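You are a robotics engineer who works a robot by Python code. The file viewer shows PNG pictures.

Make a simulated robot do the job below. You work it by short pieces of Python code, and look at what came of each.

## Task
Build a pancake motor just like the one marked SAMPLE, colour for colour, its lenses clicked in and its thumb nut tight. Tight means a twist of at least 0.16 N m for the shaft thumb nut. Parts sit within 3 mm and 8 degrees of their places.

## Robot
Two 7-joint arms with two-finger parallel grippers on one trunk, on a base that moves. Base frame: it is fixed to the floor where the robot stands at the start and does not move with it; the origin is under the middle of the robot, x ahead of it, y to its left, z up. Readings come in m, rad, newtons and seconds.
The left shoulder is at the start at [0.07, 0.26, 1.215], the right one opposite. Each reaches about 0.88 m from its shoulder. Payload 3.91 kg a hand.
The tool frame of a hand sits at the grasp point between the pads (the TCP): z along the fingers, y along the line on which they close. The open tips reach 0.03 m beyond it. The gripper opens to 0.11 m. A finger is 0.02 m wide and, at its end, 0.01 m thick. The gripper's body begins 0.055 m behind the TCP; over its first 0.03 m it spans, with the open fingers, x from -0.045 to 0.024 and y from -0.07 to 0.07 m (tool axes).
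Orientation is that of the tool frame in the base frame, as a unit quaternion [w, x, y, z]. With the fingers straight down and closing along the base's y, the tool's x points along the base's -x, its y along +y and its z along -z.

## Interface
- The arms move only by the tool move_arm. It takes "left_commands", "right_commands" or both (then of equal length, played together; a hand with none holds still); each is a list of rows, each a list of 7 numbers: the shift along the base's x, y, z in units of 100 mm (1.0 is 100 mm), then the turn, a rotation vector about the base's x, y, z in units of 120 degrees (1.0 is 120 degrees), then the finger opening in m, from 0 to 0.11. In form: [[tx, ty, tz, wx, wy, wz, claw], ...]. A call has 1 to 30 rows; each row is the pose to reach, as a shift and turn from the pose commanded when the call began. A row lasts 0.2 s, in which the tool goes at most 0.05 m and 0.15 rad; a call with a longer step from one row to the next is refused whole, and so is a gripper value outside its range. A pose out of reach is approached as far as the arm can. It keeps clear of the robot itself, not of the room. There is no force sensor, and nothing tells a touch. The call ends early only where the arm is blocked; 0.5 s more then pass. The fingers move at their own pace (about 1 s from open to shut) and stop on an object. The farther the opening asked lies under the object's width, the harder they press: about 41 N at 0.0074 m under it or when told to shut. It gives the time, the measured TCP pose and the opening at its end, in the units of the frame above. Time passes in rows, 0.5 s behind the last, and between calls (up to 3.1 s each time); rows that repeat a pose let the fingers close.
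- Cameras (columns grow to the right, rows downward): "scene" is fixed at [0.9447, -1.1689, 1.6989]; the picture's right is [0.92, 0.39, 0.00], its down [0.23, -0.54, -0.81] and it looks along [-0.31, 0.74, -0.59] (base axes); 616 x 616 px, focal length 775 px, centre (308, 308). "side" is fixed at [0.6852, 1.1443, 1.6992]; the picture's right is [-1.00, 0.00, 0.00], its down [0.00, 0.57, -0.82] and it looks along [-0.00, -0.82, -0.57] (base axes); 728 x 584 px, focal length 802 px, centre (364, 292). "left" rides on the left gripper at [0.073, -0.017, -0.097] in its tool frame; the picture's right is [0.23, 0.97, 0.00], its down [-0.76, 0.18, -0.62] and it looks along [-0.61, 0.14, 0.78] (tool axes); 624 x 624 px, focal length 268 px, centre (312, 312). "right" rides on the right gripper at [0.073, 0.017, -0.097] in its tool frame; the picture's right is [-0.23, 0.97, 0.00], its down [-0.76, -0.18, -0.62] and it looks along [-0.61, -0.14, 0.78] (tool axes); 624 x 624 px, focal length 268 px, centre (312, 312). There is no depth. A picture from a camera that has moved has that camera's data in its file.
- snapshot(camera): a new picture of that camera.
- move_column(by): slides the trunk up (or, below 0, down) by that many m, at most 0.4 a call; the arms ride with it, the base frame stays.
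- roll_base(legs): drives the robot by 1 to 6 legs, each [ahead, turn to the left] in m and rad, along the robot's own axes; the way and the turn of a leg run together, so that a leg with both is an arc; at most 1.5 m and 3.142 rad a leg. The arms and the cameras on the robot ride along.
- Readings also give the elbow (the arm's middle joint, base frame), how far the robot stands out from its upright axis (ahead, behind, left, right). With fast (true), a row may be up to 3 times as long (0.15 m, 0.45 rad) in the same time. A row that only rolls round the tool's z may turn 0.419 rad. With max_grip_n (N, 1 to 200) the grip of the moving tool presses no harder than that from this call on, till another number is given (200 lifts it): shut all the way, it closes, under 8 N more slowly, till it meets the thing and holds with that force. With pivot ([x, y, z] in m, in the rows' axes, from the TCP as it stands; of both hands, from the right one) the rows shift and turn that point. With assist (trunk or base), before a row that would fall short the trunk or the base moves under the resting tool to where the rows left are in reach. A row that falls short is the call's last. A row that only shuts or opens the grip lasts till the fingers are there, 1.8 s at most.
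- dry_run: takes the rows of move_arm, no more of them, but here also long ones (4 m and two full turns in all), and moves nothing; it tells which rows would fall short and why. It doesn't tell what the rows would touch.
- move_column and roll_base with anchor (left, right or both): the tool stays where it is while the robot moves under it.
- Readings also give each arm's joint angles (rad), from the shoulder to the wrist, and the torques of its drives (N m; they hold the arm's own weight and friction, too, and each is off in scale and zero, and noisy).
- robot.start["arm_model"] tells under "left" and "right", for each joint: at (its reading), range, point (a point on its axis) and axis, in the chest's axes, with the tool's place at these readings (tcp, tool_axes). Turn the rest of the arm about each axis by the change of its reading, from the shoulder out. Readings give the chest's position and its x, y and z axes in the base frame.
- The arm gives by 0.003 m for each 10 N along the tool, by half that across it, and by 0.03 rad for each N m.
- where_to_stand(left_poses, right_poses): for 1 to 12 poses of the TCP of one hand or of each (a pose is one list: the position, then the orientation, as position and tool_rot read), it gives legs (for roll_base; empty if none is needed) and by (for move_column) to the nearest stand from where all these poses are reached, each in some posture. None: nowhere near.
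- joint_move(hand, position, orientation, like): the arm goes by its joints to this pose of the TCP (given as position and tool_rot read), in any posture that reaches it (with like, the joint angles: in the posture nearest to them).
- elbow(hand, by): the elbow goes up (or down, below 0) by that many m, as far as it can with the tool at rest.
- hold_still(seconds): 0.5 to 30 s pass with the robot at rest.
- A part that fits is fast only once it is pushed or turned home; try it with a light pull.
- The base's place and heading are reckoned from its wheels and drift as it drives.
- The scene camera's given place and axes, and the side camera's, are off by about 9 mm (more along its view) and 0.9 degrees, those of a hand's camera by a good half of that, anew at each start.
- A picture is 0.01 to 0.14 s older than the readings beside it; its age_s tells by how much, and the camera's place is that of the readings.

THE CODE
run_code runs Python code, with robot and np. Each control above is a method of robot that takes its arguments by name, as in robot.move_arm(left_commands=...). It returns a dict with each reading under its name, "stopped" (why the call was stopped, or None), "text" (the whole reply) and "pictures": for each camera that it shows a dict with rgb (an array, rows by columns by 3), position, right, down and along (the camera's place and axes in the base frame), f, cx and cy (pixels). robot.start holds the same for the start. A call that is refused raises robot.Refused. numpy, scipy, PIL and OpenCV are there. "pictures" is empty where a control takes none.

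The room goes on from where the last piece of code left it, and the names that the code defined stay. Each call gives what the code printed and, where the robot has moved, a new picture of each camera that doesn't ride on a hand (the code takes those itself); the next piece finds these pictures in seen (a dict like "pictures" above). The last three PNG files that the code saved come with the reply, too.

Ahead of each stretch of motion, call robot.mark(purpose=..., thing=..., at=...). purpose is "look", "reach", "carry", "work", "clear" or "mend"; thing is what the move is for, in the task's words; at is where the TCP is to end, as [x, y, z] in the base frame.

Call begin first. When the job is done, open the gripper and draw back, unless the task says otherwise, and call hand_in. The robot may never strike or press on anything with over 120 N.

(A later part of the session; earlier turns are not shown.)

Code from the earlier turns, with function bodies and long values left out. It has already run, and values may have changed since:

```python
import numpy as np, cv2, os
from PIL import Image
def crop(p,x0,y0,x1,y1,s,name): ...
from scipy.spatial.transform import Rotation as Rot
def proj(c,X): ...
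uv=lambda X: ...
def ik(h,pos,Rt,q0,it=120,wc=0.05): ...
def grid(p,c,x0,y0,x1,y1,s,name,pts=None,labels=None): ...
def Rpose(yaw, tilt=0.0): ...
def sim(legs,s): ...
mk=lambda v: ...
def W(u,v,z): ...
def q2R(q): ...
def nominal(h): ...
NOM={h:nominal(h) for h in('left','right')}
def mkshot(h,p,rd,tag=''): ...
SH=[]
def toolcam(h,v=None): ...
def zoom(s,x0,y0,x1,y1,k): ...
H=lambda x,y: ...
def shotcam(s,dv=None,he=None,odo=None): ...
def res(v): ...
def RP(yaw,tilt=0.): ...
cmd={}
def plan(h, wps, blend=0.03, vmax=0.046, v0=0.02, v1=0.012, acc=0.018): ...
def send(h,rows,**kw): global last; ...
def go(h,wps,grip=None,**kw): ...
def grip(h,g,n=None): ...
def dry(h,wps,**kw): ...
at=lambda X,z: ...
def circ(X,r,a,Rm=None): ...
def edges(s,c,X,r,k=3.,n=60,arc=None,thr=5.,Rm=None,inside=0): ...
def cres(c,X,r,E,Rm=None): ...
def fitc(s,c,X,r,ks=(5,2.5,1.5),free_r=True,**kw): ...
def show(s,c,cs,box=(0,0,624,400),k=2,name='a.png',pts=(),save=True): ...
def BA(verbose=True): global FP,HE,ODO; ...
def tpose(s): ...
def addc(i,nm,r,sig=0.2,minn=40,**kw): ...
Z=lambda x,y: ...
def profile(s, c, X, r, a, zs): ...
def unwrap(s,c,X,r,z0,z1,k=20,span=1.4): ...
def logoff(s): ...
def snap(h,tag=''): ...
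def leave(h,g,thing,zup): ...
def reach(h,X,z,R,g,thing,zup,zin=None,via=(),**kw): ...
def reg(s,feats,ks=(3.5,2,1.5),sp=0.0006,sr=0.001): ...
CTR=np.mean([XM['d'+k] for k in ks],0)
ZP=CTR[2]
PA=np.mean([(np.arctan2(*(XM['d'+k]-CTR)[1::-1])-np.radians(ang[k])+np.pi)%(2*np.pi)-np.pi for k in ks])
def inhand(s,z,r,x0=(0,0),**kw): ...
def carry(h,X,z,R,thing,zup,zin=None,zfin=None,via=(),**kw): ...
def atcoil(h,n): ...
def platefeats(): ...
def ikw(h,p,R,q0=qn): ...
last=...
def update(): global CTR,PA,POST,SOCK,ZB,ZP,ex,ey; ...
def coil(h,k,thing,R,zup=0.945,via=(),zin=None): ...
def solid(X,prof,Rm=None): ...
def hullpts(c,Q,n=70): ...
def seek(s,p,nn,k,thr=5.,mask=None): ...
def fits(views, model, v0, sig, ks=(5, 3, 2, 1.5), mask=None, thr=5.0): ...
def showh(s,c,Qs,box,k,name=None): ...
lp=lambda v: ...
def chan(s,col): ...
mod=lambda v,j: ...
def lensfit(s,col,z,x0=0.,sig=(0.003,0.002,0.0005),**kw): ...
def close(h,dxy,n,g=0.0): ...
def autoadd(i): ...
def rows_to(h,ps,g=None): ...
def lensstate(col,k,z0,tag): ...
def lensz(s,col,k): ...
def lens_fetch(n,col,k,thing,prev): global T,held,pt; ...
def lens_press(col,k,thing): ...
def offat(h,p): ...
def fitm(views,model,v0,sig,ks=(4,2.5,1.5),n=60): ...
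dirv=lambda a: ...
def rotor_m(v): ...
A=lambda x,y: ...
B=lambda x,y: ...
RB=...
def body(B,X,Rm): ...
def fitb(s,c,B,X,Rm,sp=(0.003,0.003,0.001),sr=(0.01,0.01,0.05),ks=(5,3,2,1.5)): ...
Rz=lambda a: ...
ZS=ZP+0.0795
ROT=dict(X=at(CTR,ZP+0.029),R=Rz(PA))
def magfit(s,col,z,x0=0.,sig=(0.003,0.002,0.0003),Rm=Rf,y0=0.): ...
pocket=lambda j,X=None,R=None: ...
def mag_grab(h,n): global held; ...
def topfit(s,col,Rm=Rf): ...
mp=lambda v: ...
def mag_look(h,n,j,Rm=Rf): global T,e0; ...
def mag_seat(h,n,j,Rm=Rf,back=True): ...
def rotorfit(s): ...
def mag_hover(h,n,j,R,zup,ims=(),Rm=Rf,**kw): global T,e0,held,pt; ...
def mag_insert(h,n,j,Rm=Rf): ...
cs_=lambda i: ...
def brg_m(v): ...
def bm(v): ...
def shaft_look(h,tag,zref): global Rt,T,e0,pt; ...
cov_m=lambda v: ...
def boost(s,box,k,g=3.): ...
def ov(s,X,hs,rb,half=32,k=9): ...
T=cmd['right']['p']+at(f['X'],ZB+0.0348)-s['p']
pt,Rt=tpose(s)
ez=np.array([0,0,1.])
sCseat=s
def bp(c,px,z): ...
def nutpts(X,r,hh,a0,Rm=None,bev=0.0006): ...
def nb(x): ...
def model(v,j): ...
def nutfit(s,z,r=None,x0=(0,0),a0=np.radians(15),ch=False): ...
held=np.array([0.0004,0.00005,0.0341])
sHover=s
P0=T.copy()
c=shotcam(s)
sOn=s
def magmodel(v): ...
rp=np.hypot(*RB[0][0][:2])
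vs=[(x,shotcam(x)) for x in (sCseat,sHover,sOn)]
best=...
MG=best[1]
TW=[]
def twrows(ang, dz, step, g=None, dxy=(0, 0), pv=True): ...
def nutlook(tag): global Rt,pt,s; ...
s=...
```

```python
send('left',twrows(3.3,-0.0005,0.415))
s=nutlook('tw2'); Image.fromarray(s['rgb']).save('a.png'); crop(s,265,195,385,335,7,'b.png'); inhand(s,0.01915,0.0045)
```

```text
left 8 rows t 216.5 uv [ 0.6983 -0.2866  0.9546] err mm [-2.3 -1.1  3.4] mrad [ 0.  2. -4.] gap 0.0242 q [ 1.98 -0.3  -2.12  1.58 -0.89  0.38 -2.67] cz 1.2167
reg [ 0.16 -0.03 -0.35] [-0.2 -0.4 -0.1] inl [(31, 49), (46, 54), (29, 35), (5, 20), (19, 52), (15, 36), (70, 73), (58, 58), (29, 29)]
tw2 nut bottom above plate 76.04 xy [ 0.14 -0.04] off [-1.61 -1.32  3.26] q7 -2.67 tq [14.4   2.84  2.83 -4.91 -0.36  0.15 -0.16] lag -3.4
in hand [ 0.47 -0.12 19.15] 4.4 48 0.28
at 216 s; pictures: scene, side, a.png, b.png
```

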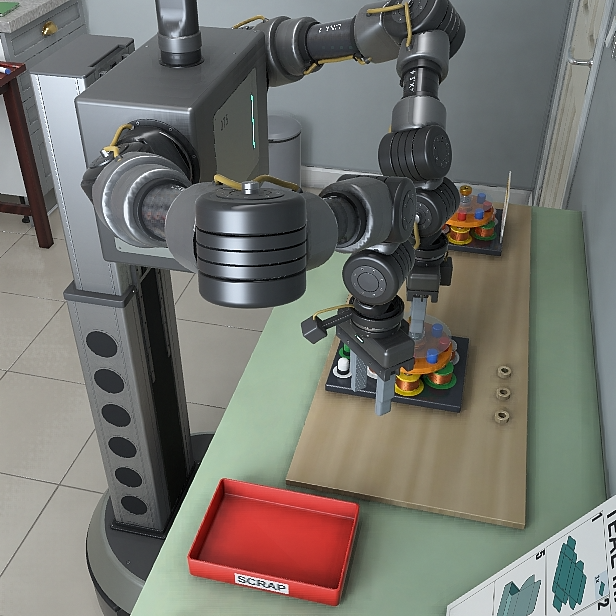

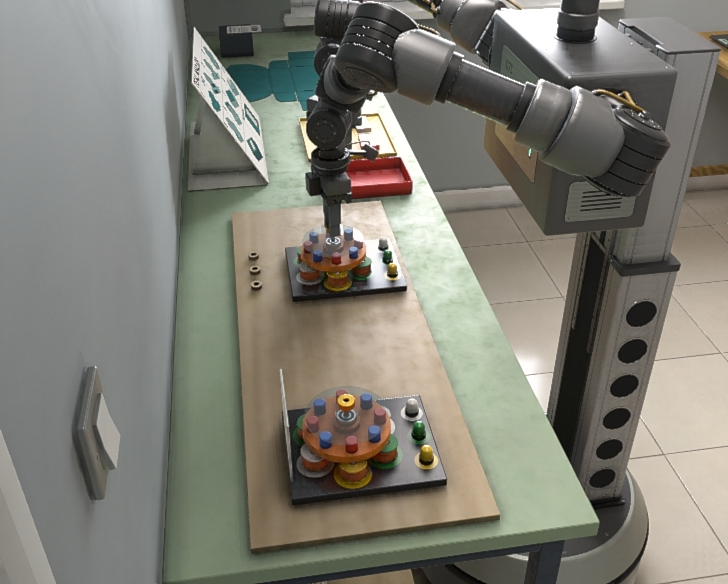

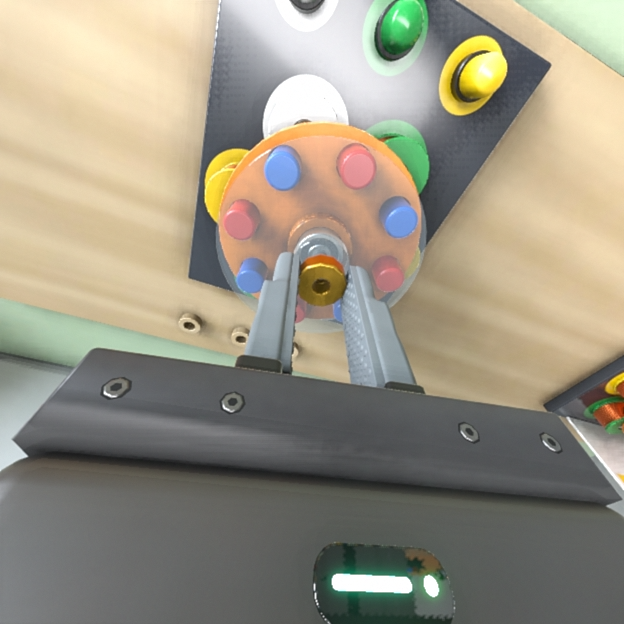

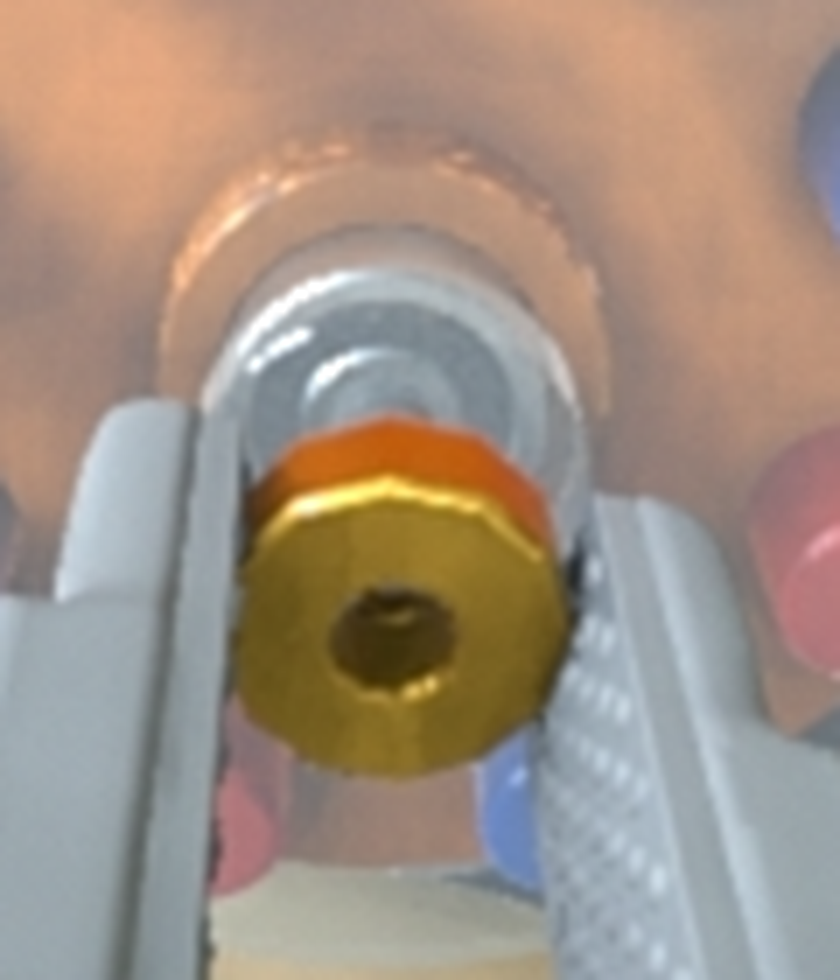

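```python
def rewind(ang,dz,dxy=(0,0)):
    rows=[[0,0,0,0,0,0,0.035]]+twrows(-ang,dz,0.415,g=0.035,dxy=dxy)
    return send('left',rows)
def openlook(tag,zb):
    # zb: expected height of the nut's bottom above the plate
    global pt,Rt,s
    s=snap('left',tag); reg(s,platefeats()); pt,Rt=tpose(s)
    Xt=Rt.T@(at(CTR,ZP+zb)-pt); print(tag,'shaft in tool',np.round(Xt*1e3,2),'off',np.round(uv(pt-cmd['left']['p'])*1e3,2),'tq',s['tq'],'q7',last['left_joint angles'][6])
    f=inhand(s,Xt[2]-0.01495,0.0045,x0=Xt[:2]); return Xt,f
rewind(np.radians(300),0.0012)
Xt,f_=openlook('rw1',0.07604)
Image.fromarray(s['rgb']).save('a.png'); crop(s,255,195,395,335,7,'b.png')
```

```text
left 14 rows t 219.9 uv [ 0.6981 -0.287   0.9558] err mm [-0.2 -1.1  0.9] mrad [ 2. -4.  5.] gap 0.0353 q [ 1.8  -0.23 -1.86  1.52 -1.25  0.24  2.43] cz 1.2149
reg [-0.14 -0.23 -0.24] [-0.5 -0.1 -1.8] inl [(39, 47), (25, 37), (15, 21), (16, 51), (12, 25), (30, 43), (33, 33), (74, 78), (66, 68)]
rw1 shaft in tool [ 0.56 -1.28 33.48] off [-0.75 -0.73  1.45] tq [16.91  0.35  6.96 -5.71 -0.09  0.02 -0.17] q7 2.428
in hand [ 0.41 -1.34 18.53] 4.35 59 0.27
at 220 s; pictures: scene, side, a.png, b.png
```

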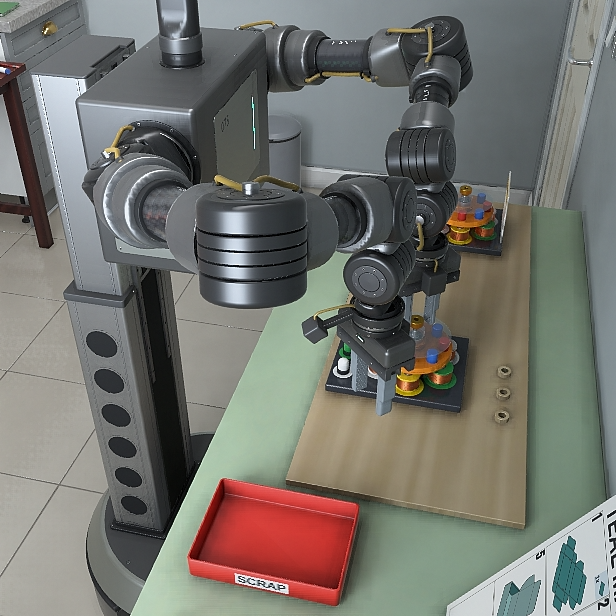

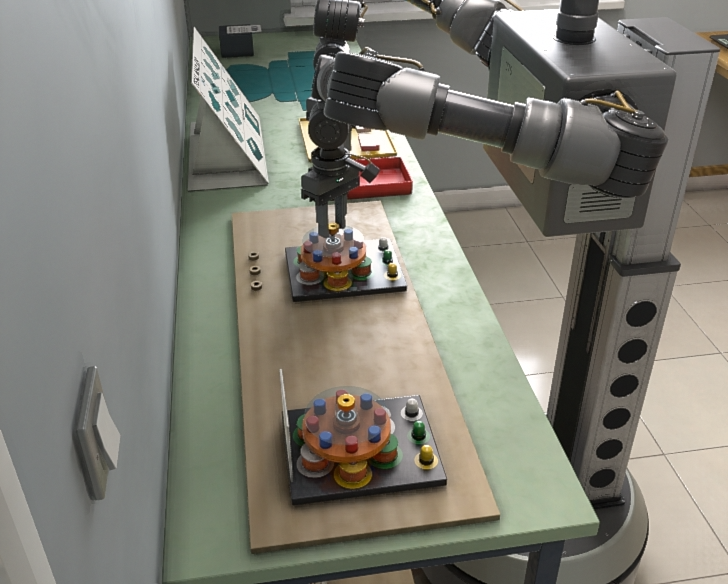

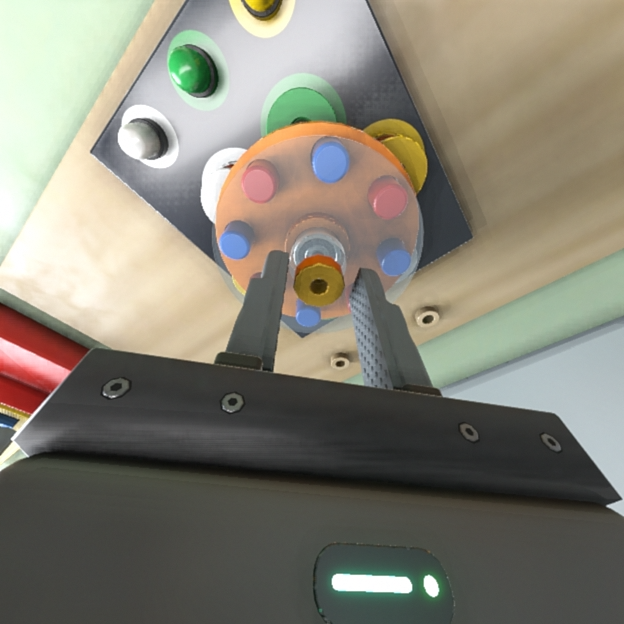

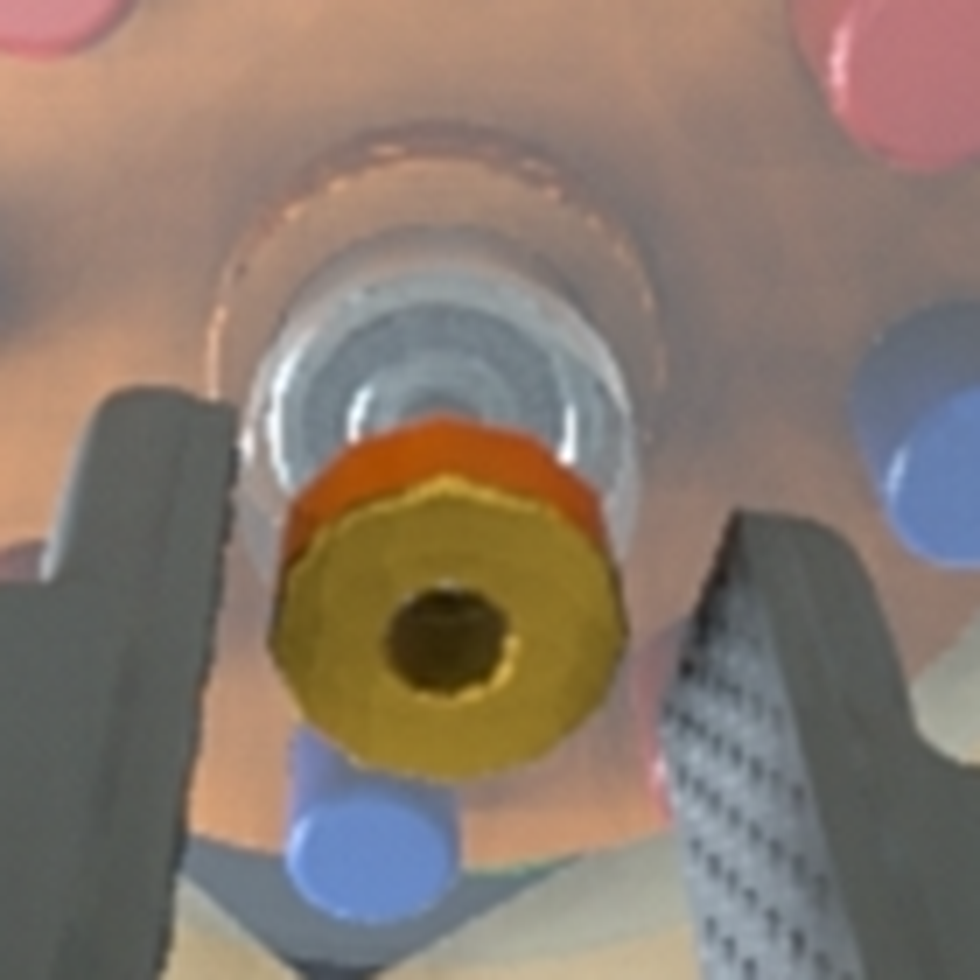

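```python
def stroke(ang,dz,dxy_tool=(0,0),n=20,step=0.415):
    d=cmd['left']['R']@np.array([dxy_tool[0],dxy_tool[1],0.]); d[2]=0; rows=[]
    if np.linalg.norm(d)>0.0007: rows.append([*[float(x) for x in d*10],0,0,0,float(cmd['left']['g'])])
    else: d=d*0
    rows.append([*[float(x) for x in d*10],0,0,0,0.0])
    for r in twrows(ang,dz,step,g=0.0): rows.append([float(r[0]+d[0]*10),float(r[1]+d[1]*10)]+r[2:])
    return send('left',rows,max_grip_n=n)
held=np.array([0.0004,0.00005,0.0335])
stroke(5.39,-0.0014,(0.0,-0.001))
s=nutlook('tw3'); crop(s,255,195,395,335,7,'b.png'); inhand(s,held[2]-0.01495,0.0045)
```

```text
left 15 rows t 223.8 uv [ 0.6975 -0.2873  0.9544] err mm [-1.1 -1.6  2. ] mrad [ 0.  2. -6.] gap 0.0245 q [ 2.   -0.31 -2.14  1.59 -0.86  0.4  -2.81] cz 1.215
reg [-0.53  0.59 -0.89] [-0.   0.3 -0.6] inl [(32, 43), (46, 51), (29, 36), (13, 29), (17, 42), (13, 27), (63, 66), (49, 49), (34, 34)]
tw3 nut bottom above plate 74.32 xy [-0.26  0.02] off [-1.2  -0.77  1.14] q7 -2.808 tq [15.74  2.58  4.4  -6.25  0.3   0.07 -0.19] lag -5.5
in hand [-0.14 -0.06 18.55] 4.23 48 0.27
at 224 s; pictures: scene, side, b.png
```

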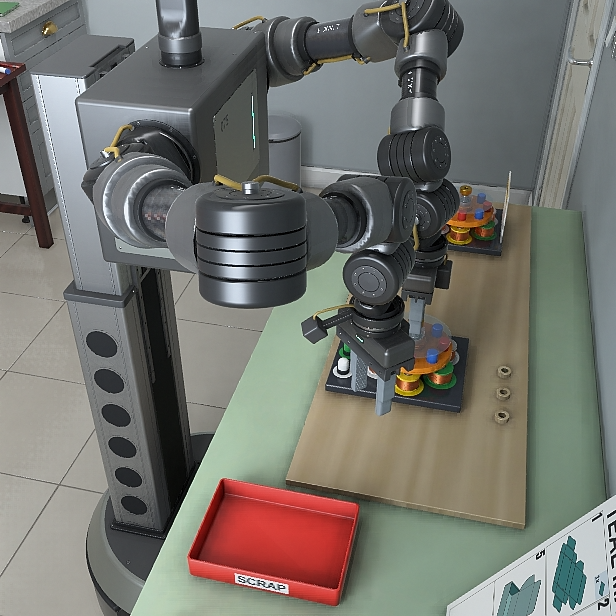

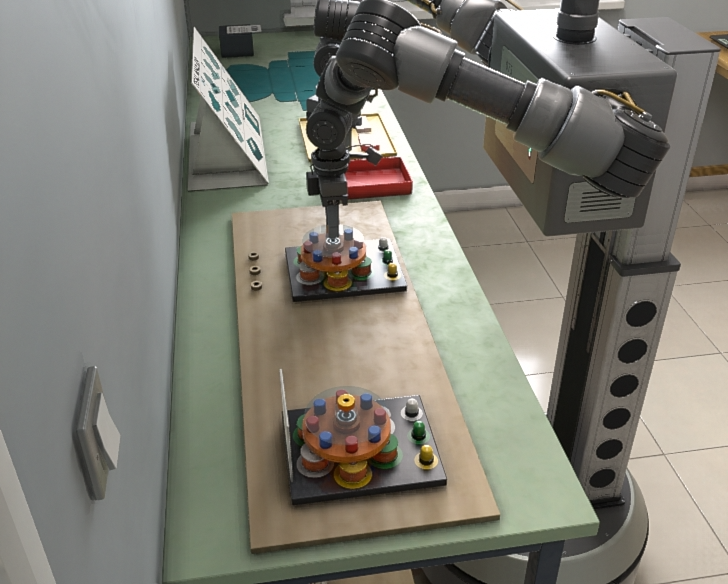

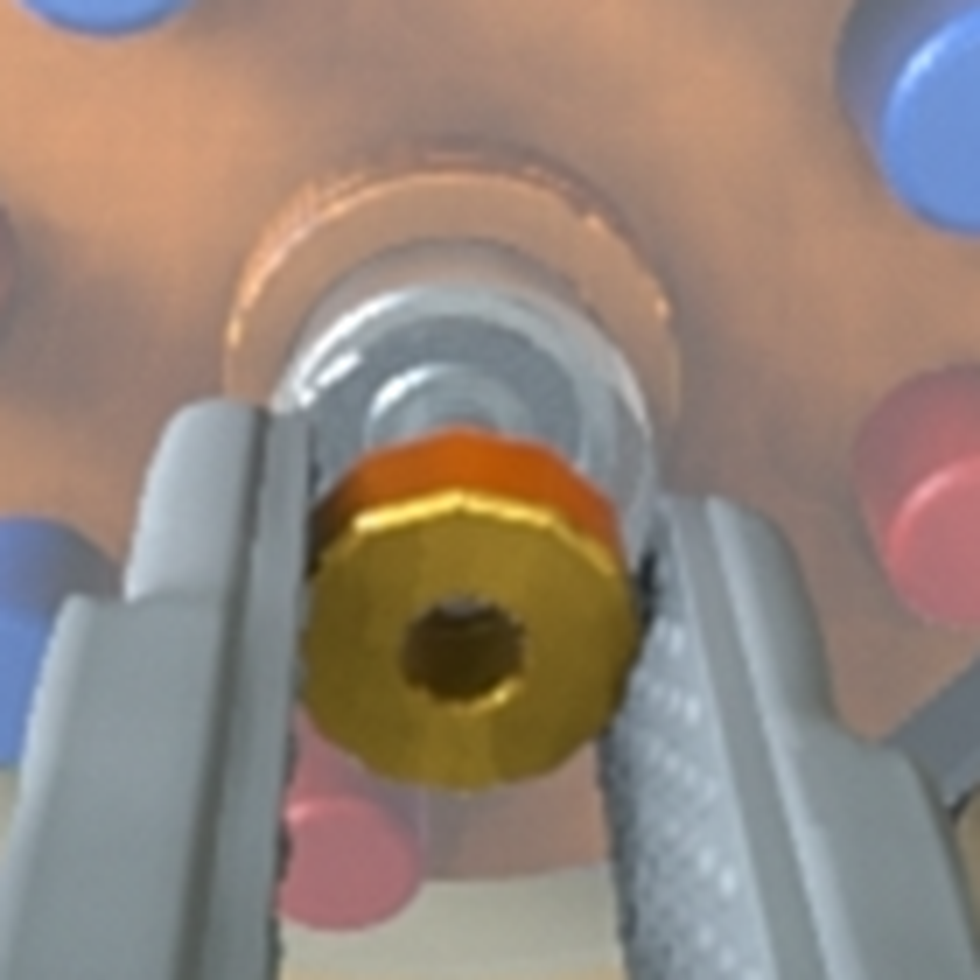

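```python
rewind(np.radians(330),0.0005)
Xt,f_=openlook('rw2',0.0745)
crop(s,255,195,395,335,7,'b.png')
```

```text
left 15 rows t 227.5 uv [ 0.6974 -0.2875  0.9549] err mm [-1.2 -1.9  1.2] mrad [ 1. -3.  2.] gap 0.0344 q [ 1.78 -0.23 -1.83  1.51 -1.28  0.22  2.78] cz 1.2146
reg [-0.34  0.69 -0.02] [-0.1  0.2 -1.5] inl [(48, 57), (34, 43), (18, 41), (11, 29), (10, 39), (25, 33), (29, 29), (53, 53), (73, 78)]
rw2 shaft in tool [ 0.04  0.37 33.15] off [-1.52 -0.89  0.47] tq [17.21  1.11  7.06 -4.81  0.11  0.05 -0.17] q7 2.784
in hand [-0.28  0.5  18.2 ] 4.56 60 0.18
at 227 s; pictures: scene, side, b.png
```

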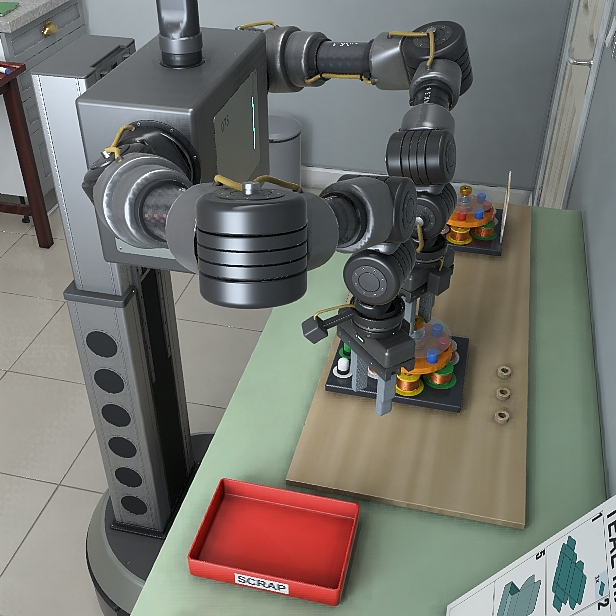

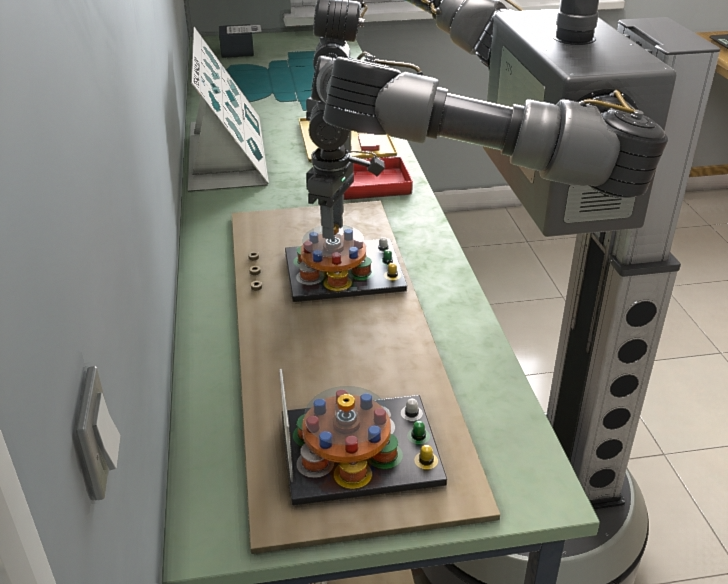

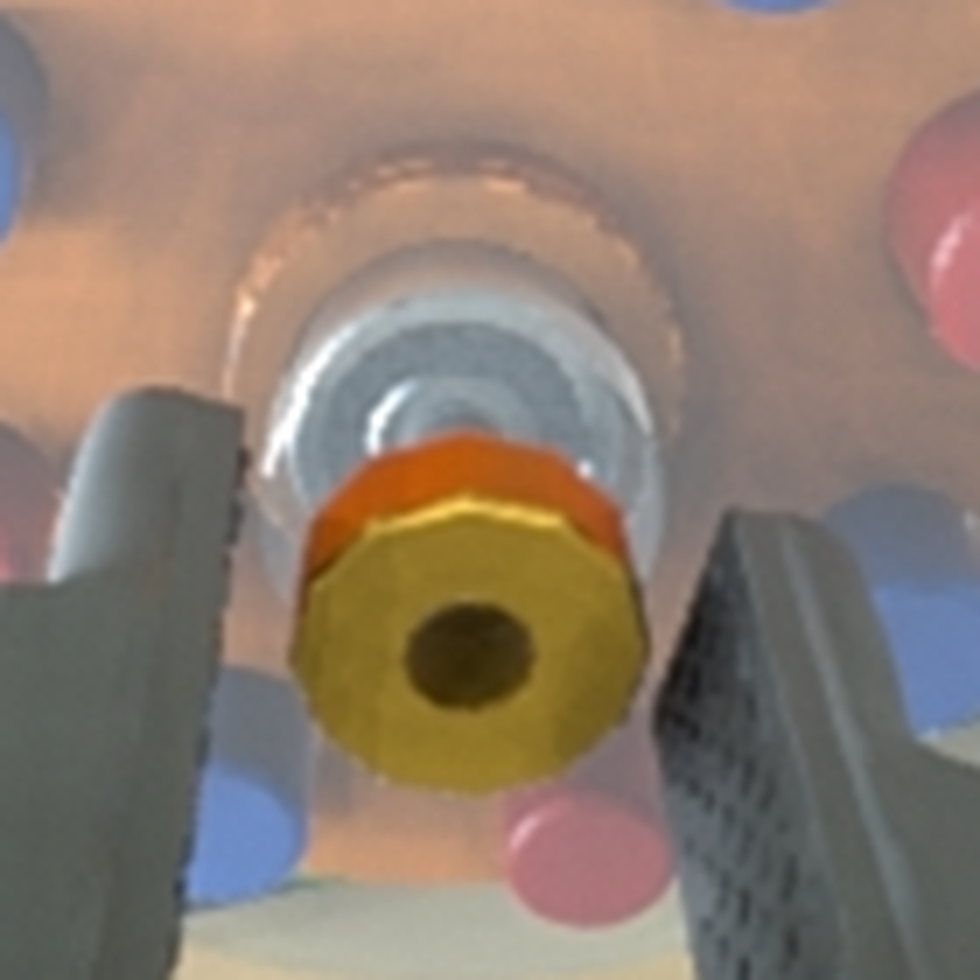

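```python
def stroke(ang,dz,dxy_tool=(0,0),n=20,step=0.415,dz0=0.):
    d=cmd['left']['R']@np.array([dxy_tool[0],dxy_tool[1],0.]); d[2]=dz0; rows=[]
    if np.linalg.norm(d)>0.0007: rows.append([*[float(x) for x in d*10],0,0,0,float(cmd['left']['g'])])
    else: d=d*0
    rows.append([*[float(x) for x in d*10],0,0,0,0.0])
    for r in twrows(ang,dz,step,g=0.0): rows.append([float(r[i]+d[i]*10) for i in range(3)]+r[3:])
    return send('left',rows,max_grip_n=n)
def facet(s,z,x0=(0,0)):
    # turn of the nut in the fingers: 15 = flats on the pads
    tcl=toolcam('left'); Rm=np.diag([1.,-1,-1]); im=s['rgb'].astype(float)
    m=lambda v,j: nutpts([v[0],v[1],z],v[2],v[3],v[4],Rm)
    f=fitc(s,tcl,[x0[0],x0[1],z+0.0005],0.0045); X=f['X'].copy(); X[2]=z+0.0003
    E=edges(s,tcl,X,0.0124,2.5,n=240,thr=3); 
    Pp=np.array([bp(tcl,e,X[2]) for e in E])-X; aa=np.arctan2(Pp[:,1],Pp[:,0]); rr=np.hypot(Pp[:,0],Pp[:,1])
    ok=(np.abs(np.cos(aa))>0.45)&(np.abs(rr-0.0125)<0.001); aa,rr=aa[ok],rr[ok]
    A=np.stack([np.cos(12*aa),np.sin(12*aa),np.cos(aa)>0,np.cos(aa)<0,np.sin(aa)*(np.cos(aa)>0),np.sin(aa)*(np.cos(aa)<0),np.cos(2*aa)],1).astype(float); w=np.linalg.lstsq(A,rr,rcond=None)[0]
    return (np.degrees(np.arctan2(w[1],w[0]))/12)%30, np.hypot(w[0],w[1])*1e3
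print('open',facet(s,0.0177), 'held',facet(SH[-2],0.018))
held=np.array([0.0,0.0,0.0336])
stroke(np.radians(330),-0.0014,(0,0.0002),n=15,dz0=0.001)
s=nutlook('tw4'); crop(s,255,195,395,335,7,'b.png'); inhand(s,held[2]-0.01495,0.0045); print(facet(s,0.0182))
```

```text
open (np.float64(12.404811788414797), np.float64(0.05971599028482839)) held (np.float64(13.653596087547555), np.float64(0.16063367628480568))
left 16 rows t 232.0 uv [ 0.6975 -0.2873  0.9545] err mm [-1.5 -1.5  1.5] mrad [-2. -2. -6.] gap 0.0246 q [ 2.02 -0.32 -2.17  1.6  -0.82  0.4  -2.79] cz 1.2152
reg [-0.    0.18 -0.31] [-0.2 -0.3 -1.4] inl [(36, 47), (41, 52), (24, 37), (8, 28), (18, 41), (20, 34), (63, 66), (49, 49), (34, 34)]
tw4 nut bottom above plate 73.92 xy [-0.07 -0.09] off [-1.49 -0.69  0.74] q7 -2.791 tq [15.83  3.35  3.77 -6.99  0.11 -0.03 -0.2 ] lag -6.3
in hand [ 0.06 -0.23 18.65] 4.31 44 0.24
(np.float64(15.26969728349708), np.float64(0.14957129000743377))
at 232 s; pictures: scene, side, b.png
```

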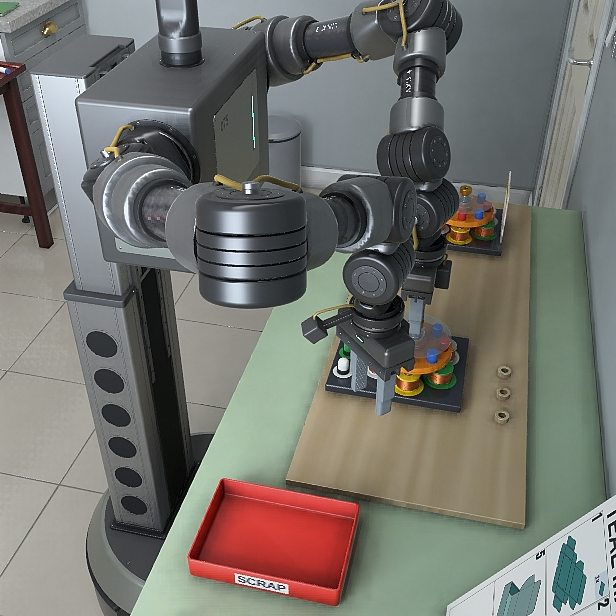

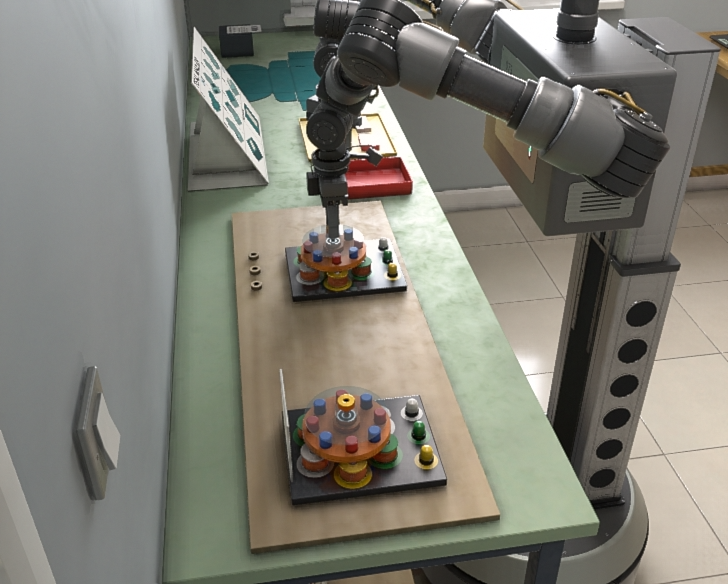

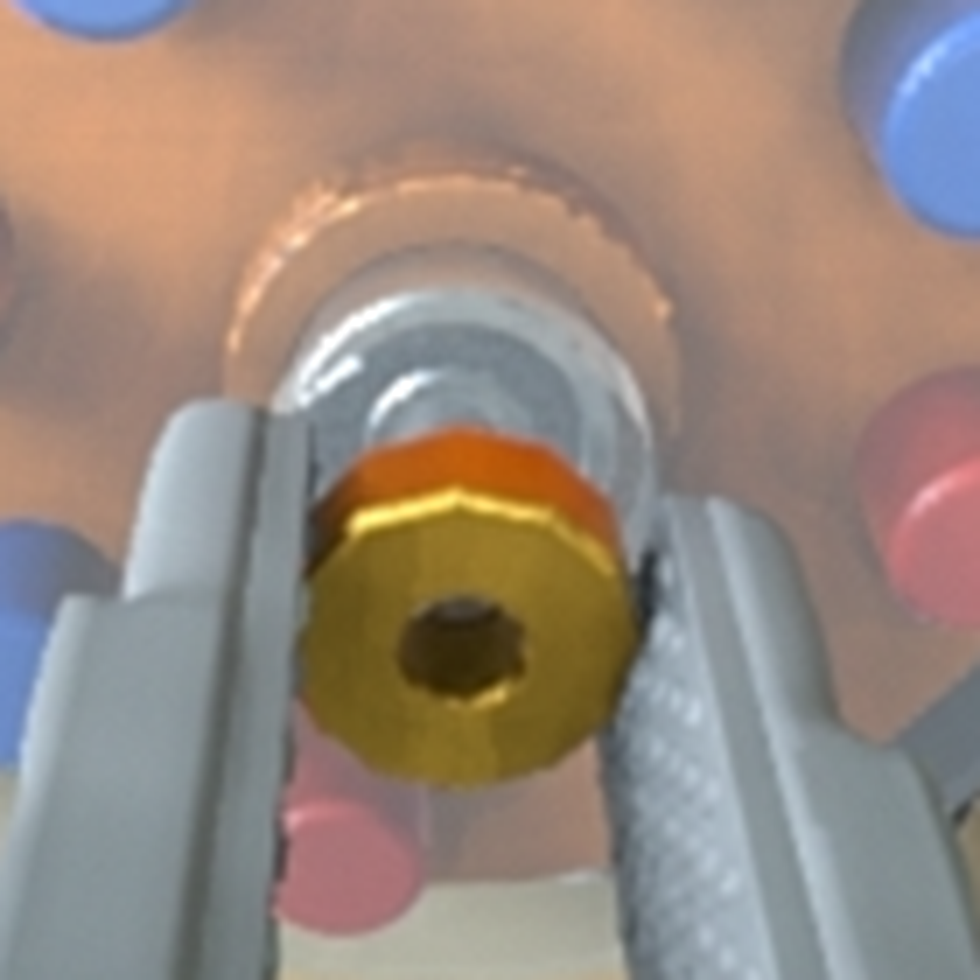

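```python
rewind(np.radians(330),0.0003)
Xt,f_=openlook('rw3',0.0737)
print('nut bottom',73.7+(Xt[0]-f_['X'][0])*1e3/0.63)
crop(s,255,195,395,335,7,'b.png')
```

```text
left 15 rows t 235.8 uv [ 0.6975 -0.2873  0.9548] err mm [-1.5 -1.2  0.8] mrad [ 4. -1.  2.] gap 0.0349 q [ 1.78 -0.23 -1.83  1.5  -1.28  0.22  2.78] cz 1.2149
reg [ 0.21 -0.02  0.19] [-0.3 -0.1 -1.7] inl [(48, 57), (36, 46), (21, 35), (11, 40), (7, 31), (22, 33), (29, 29), (53, 53), (72, 75)]
rw3 shaft in tool [ 0.58  0.24 34.17] off [-1.07 -1.28  0.78] tq [16.94  0.19  7.21 -5.31 -0.13  0.08 -0.12] q7 2.777
in hand [ 0.43  0.32 19.22] 4.45 57 0.18
nut bottom 73.92863518645893
at 236 s; pictures: scene, side, b.png
```

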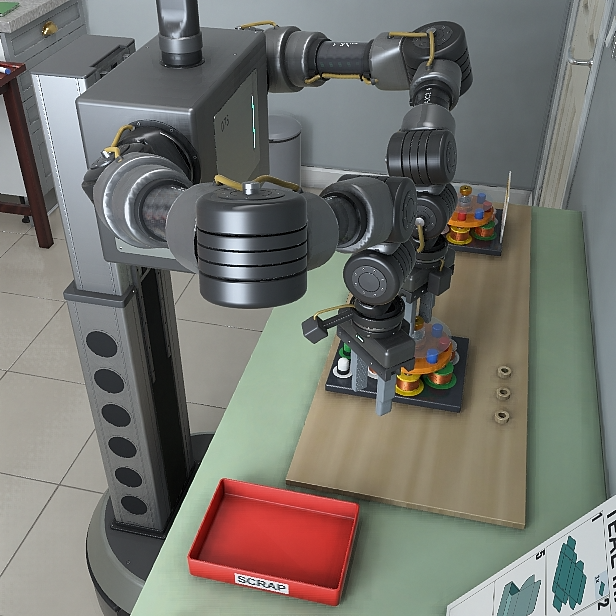

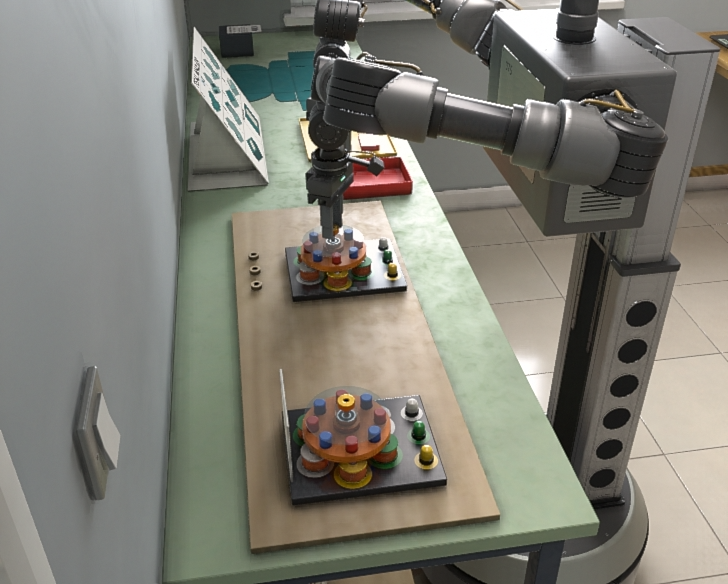

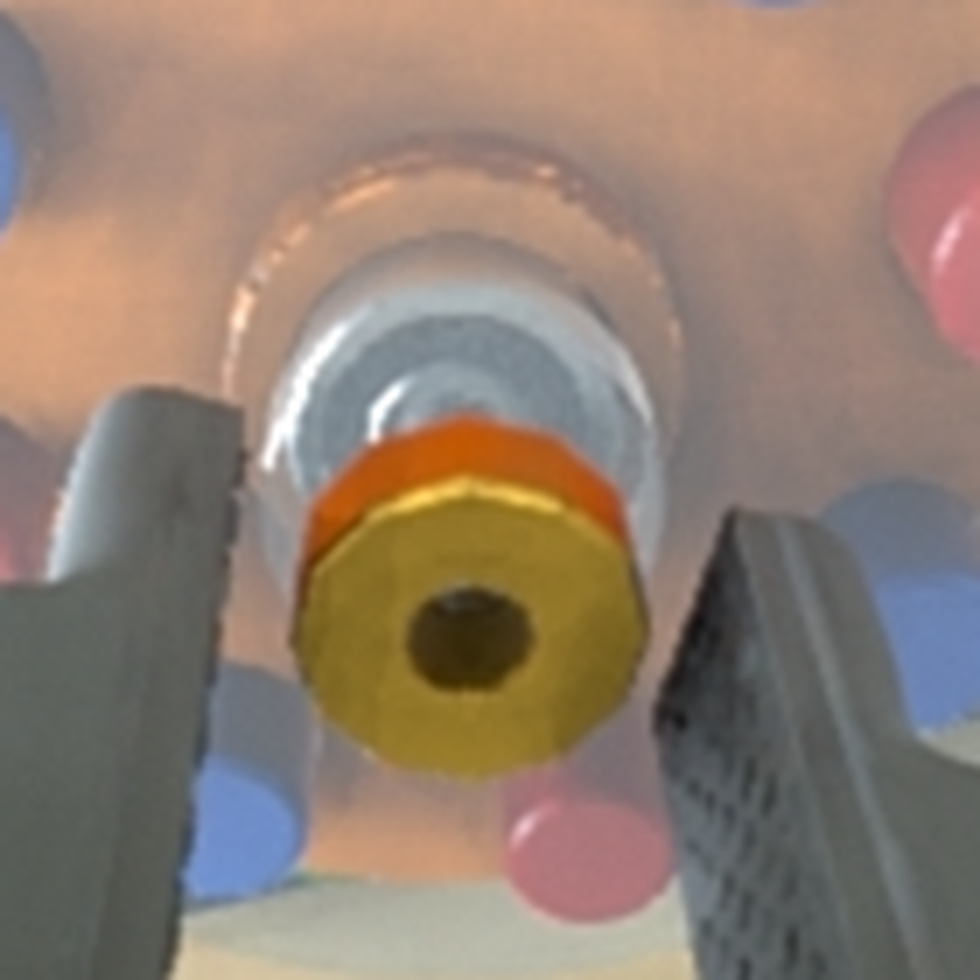

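```python
held=np.array([0.0003,0.0,0.0339])
stroke(np.radians(330),-0.0012,(0,0.0002),n=15)
s=nutlook('tw5'); crop(s,255,195,395,335,7,'b.png'); inhand(s,held[2]-0.01495,0.0045); print(facet(s,0.0185))
```

```text
left 15 rows t 240.0 uv [ 0.6976 -0.2872  0.9536] err mm [-1.1 -0.7  1. ] mrad [-0. -4.  1.] gap 0.0247 q [ 2.01 -0.32 -2.17  1.6  -0.82  0.4  -2.79] cz 1.2142
reg [-0.2   1.04 -0.44] [ 0.2 -0.  -2.6] inl [(36, 47), (44, 51), (26, 35), (14, 29), (18, 40), (16, 36), (59, 62), (48, 48), (32, 32)]
tw5 nut bottom above plate 72.64 xy [ 0.22 -0.01] off [-1.07 -0.8   0.66] q7 -2.789 tq [16.68  3.58  5.03 -7.23 -0.09  0.1  -0.11] lag -0.0
in hand [ 0.42 -0.12 18.95] 4.41 49 0.28
(np.float64(3.0491638418574), np.float64(0.03655234290416515))
at 240 s; pictures: scene, side, b.png
```

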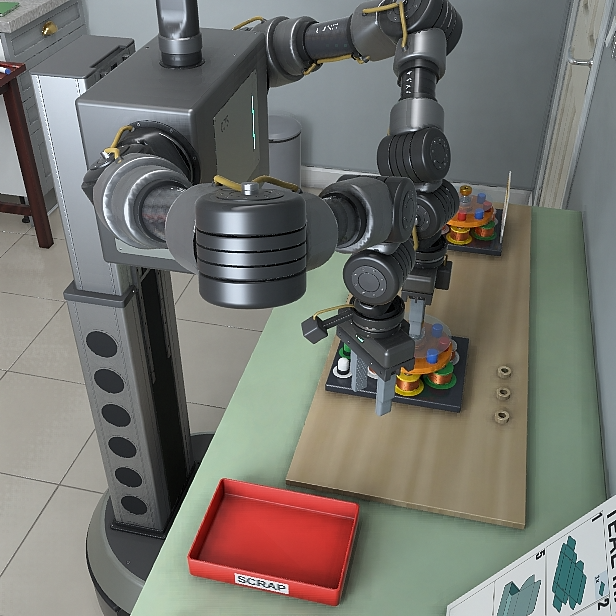

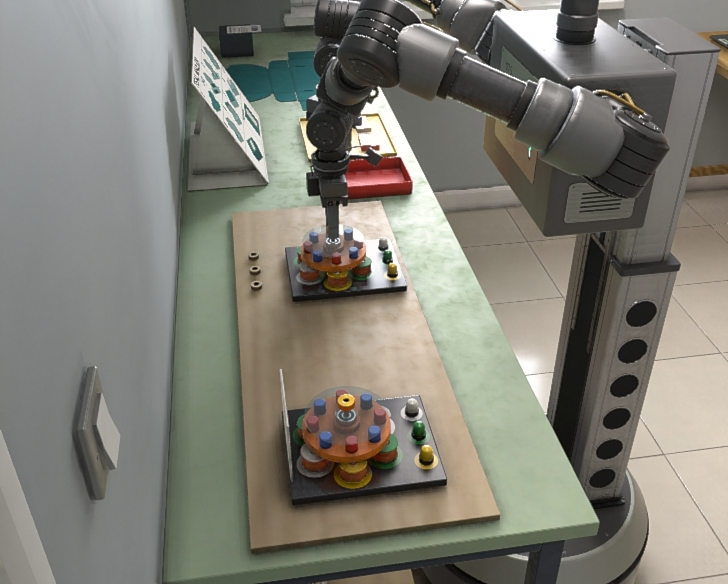

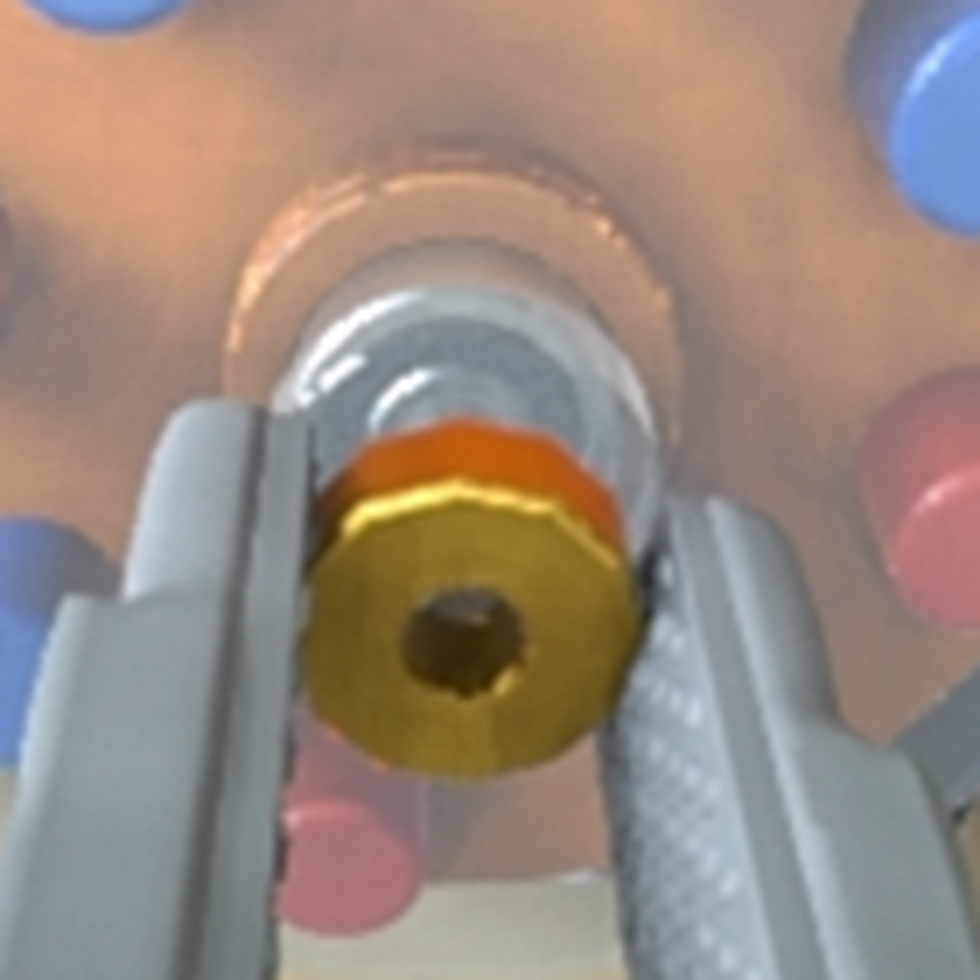

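```python
XS=W(0.739,0.197,ZP+0.0875); L=[]
for i,x in enumerate(SH):
    try: c=shotcam(x)
    except Exception as e: continue
    q=proj(c,XS); dd=XS-c['o']; dist=np.linalg.norm(dd)
    if dd@c['R'][:,2]>0 and x['h'] in NOM and 15<q[0]<610 and 15<q[1]<(345) and dist<0.5:
        L.append((i,x['h'],x['tag'],round(dist,3),round(np.degrees(np.arccos(-dd[2]/dist))),q,'dv' in x))
for l in L: print(l)
ims=[]
for l in L[:15]:
    q=l[5]; r_=int(0.05*268/l[3]*1.3); im=Image.fromarray(SH[l[0]]['rgb']).crop((int(q[0])-r_,int(q[1])-r_,int(q[0])+r_,int(q[1])+r_)).resize((300,300),Image.BICUBIC); im=np.array(im).copy(); cv2.putText(im,str(l[0]),(5,20),0,0.7,(255,255,255),2); ims.append(im)
while len(ims)%4: ims.append(np.zeros((300,300,3),np.uint8))
if ims: Image.fromarray(np.vstack([np.hstack(ims[i:i+4]) for i in range(0,len(ims),4)])).save('a.png')
```

```text
(0, 'left', 'start', np.float64(0.349), 37, array([377.0802, 295.7117]), True)
(2, 'left', 'stand', np.float64(0.355), 39, array([579.499 , 113.1118]), True)
at 240 s; pictures: a.png
```

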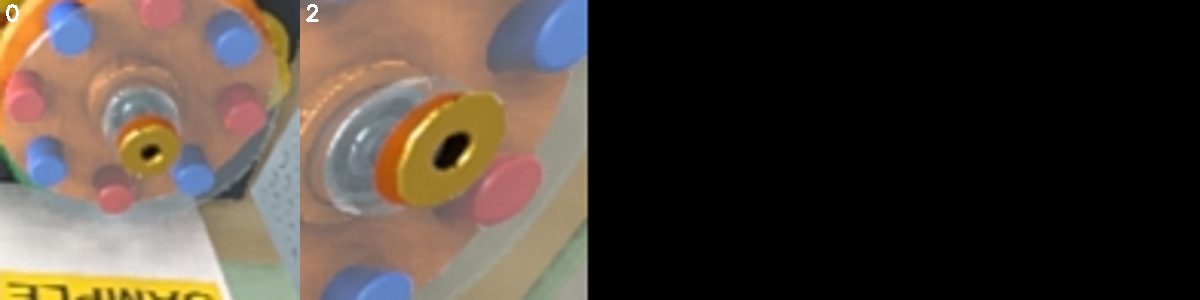

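```python
rewind(np.radians(330),0.0)
Xt,f_=openlook('rw4',0.0727)
print('nut bottom',72.7+(Xt[0]-f_['X'][0])*1e3/0.63)
crop(s,255,195,395,335,7,'b.png')
print([robot.snapshot(camera='left').get('left_joint torques') for _ in range(3)])
```

```text
left 15 rows t 243.7 uv [ 0.6975 -0.2873  0.9536] err mm [-1.3 -0.8  1.8] mrad [ 4. -1.  4.] gap 0.0348 q [ 1.78 -0.23 -1.83  1.52 -1.28  0.22  2.79] cz 1.2128
reg [-0.28 -0.14 -0.66] [-0.4 -0.  -1.3] inl [(51, 58), (34, 40), (20, 37), (16, 31), (9, 32), (23, 34), (31, 31), (53, 53), (73, 74)]
rw4 shaft in tool [-0.31 -0.28 34.31] off [-1.57 -0.35  1.13] tq [16.88  1.09  7.23 -4.87  0.04  0.02 -0.18] q7 2.787
in hand [-0.39 -0.15 19.36] 4.43 60 0.24
nut bottom 72.82499487526118
[None, None, None]
at 244 s; pictures: scene, side, b.png
```

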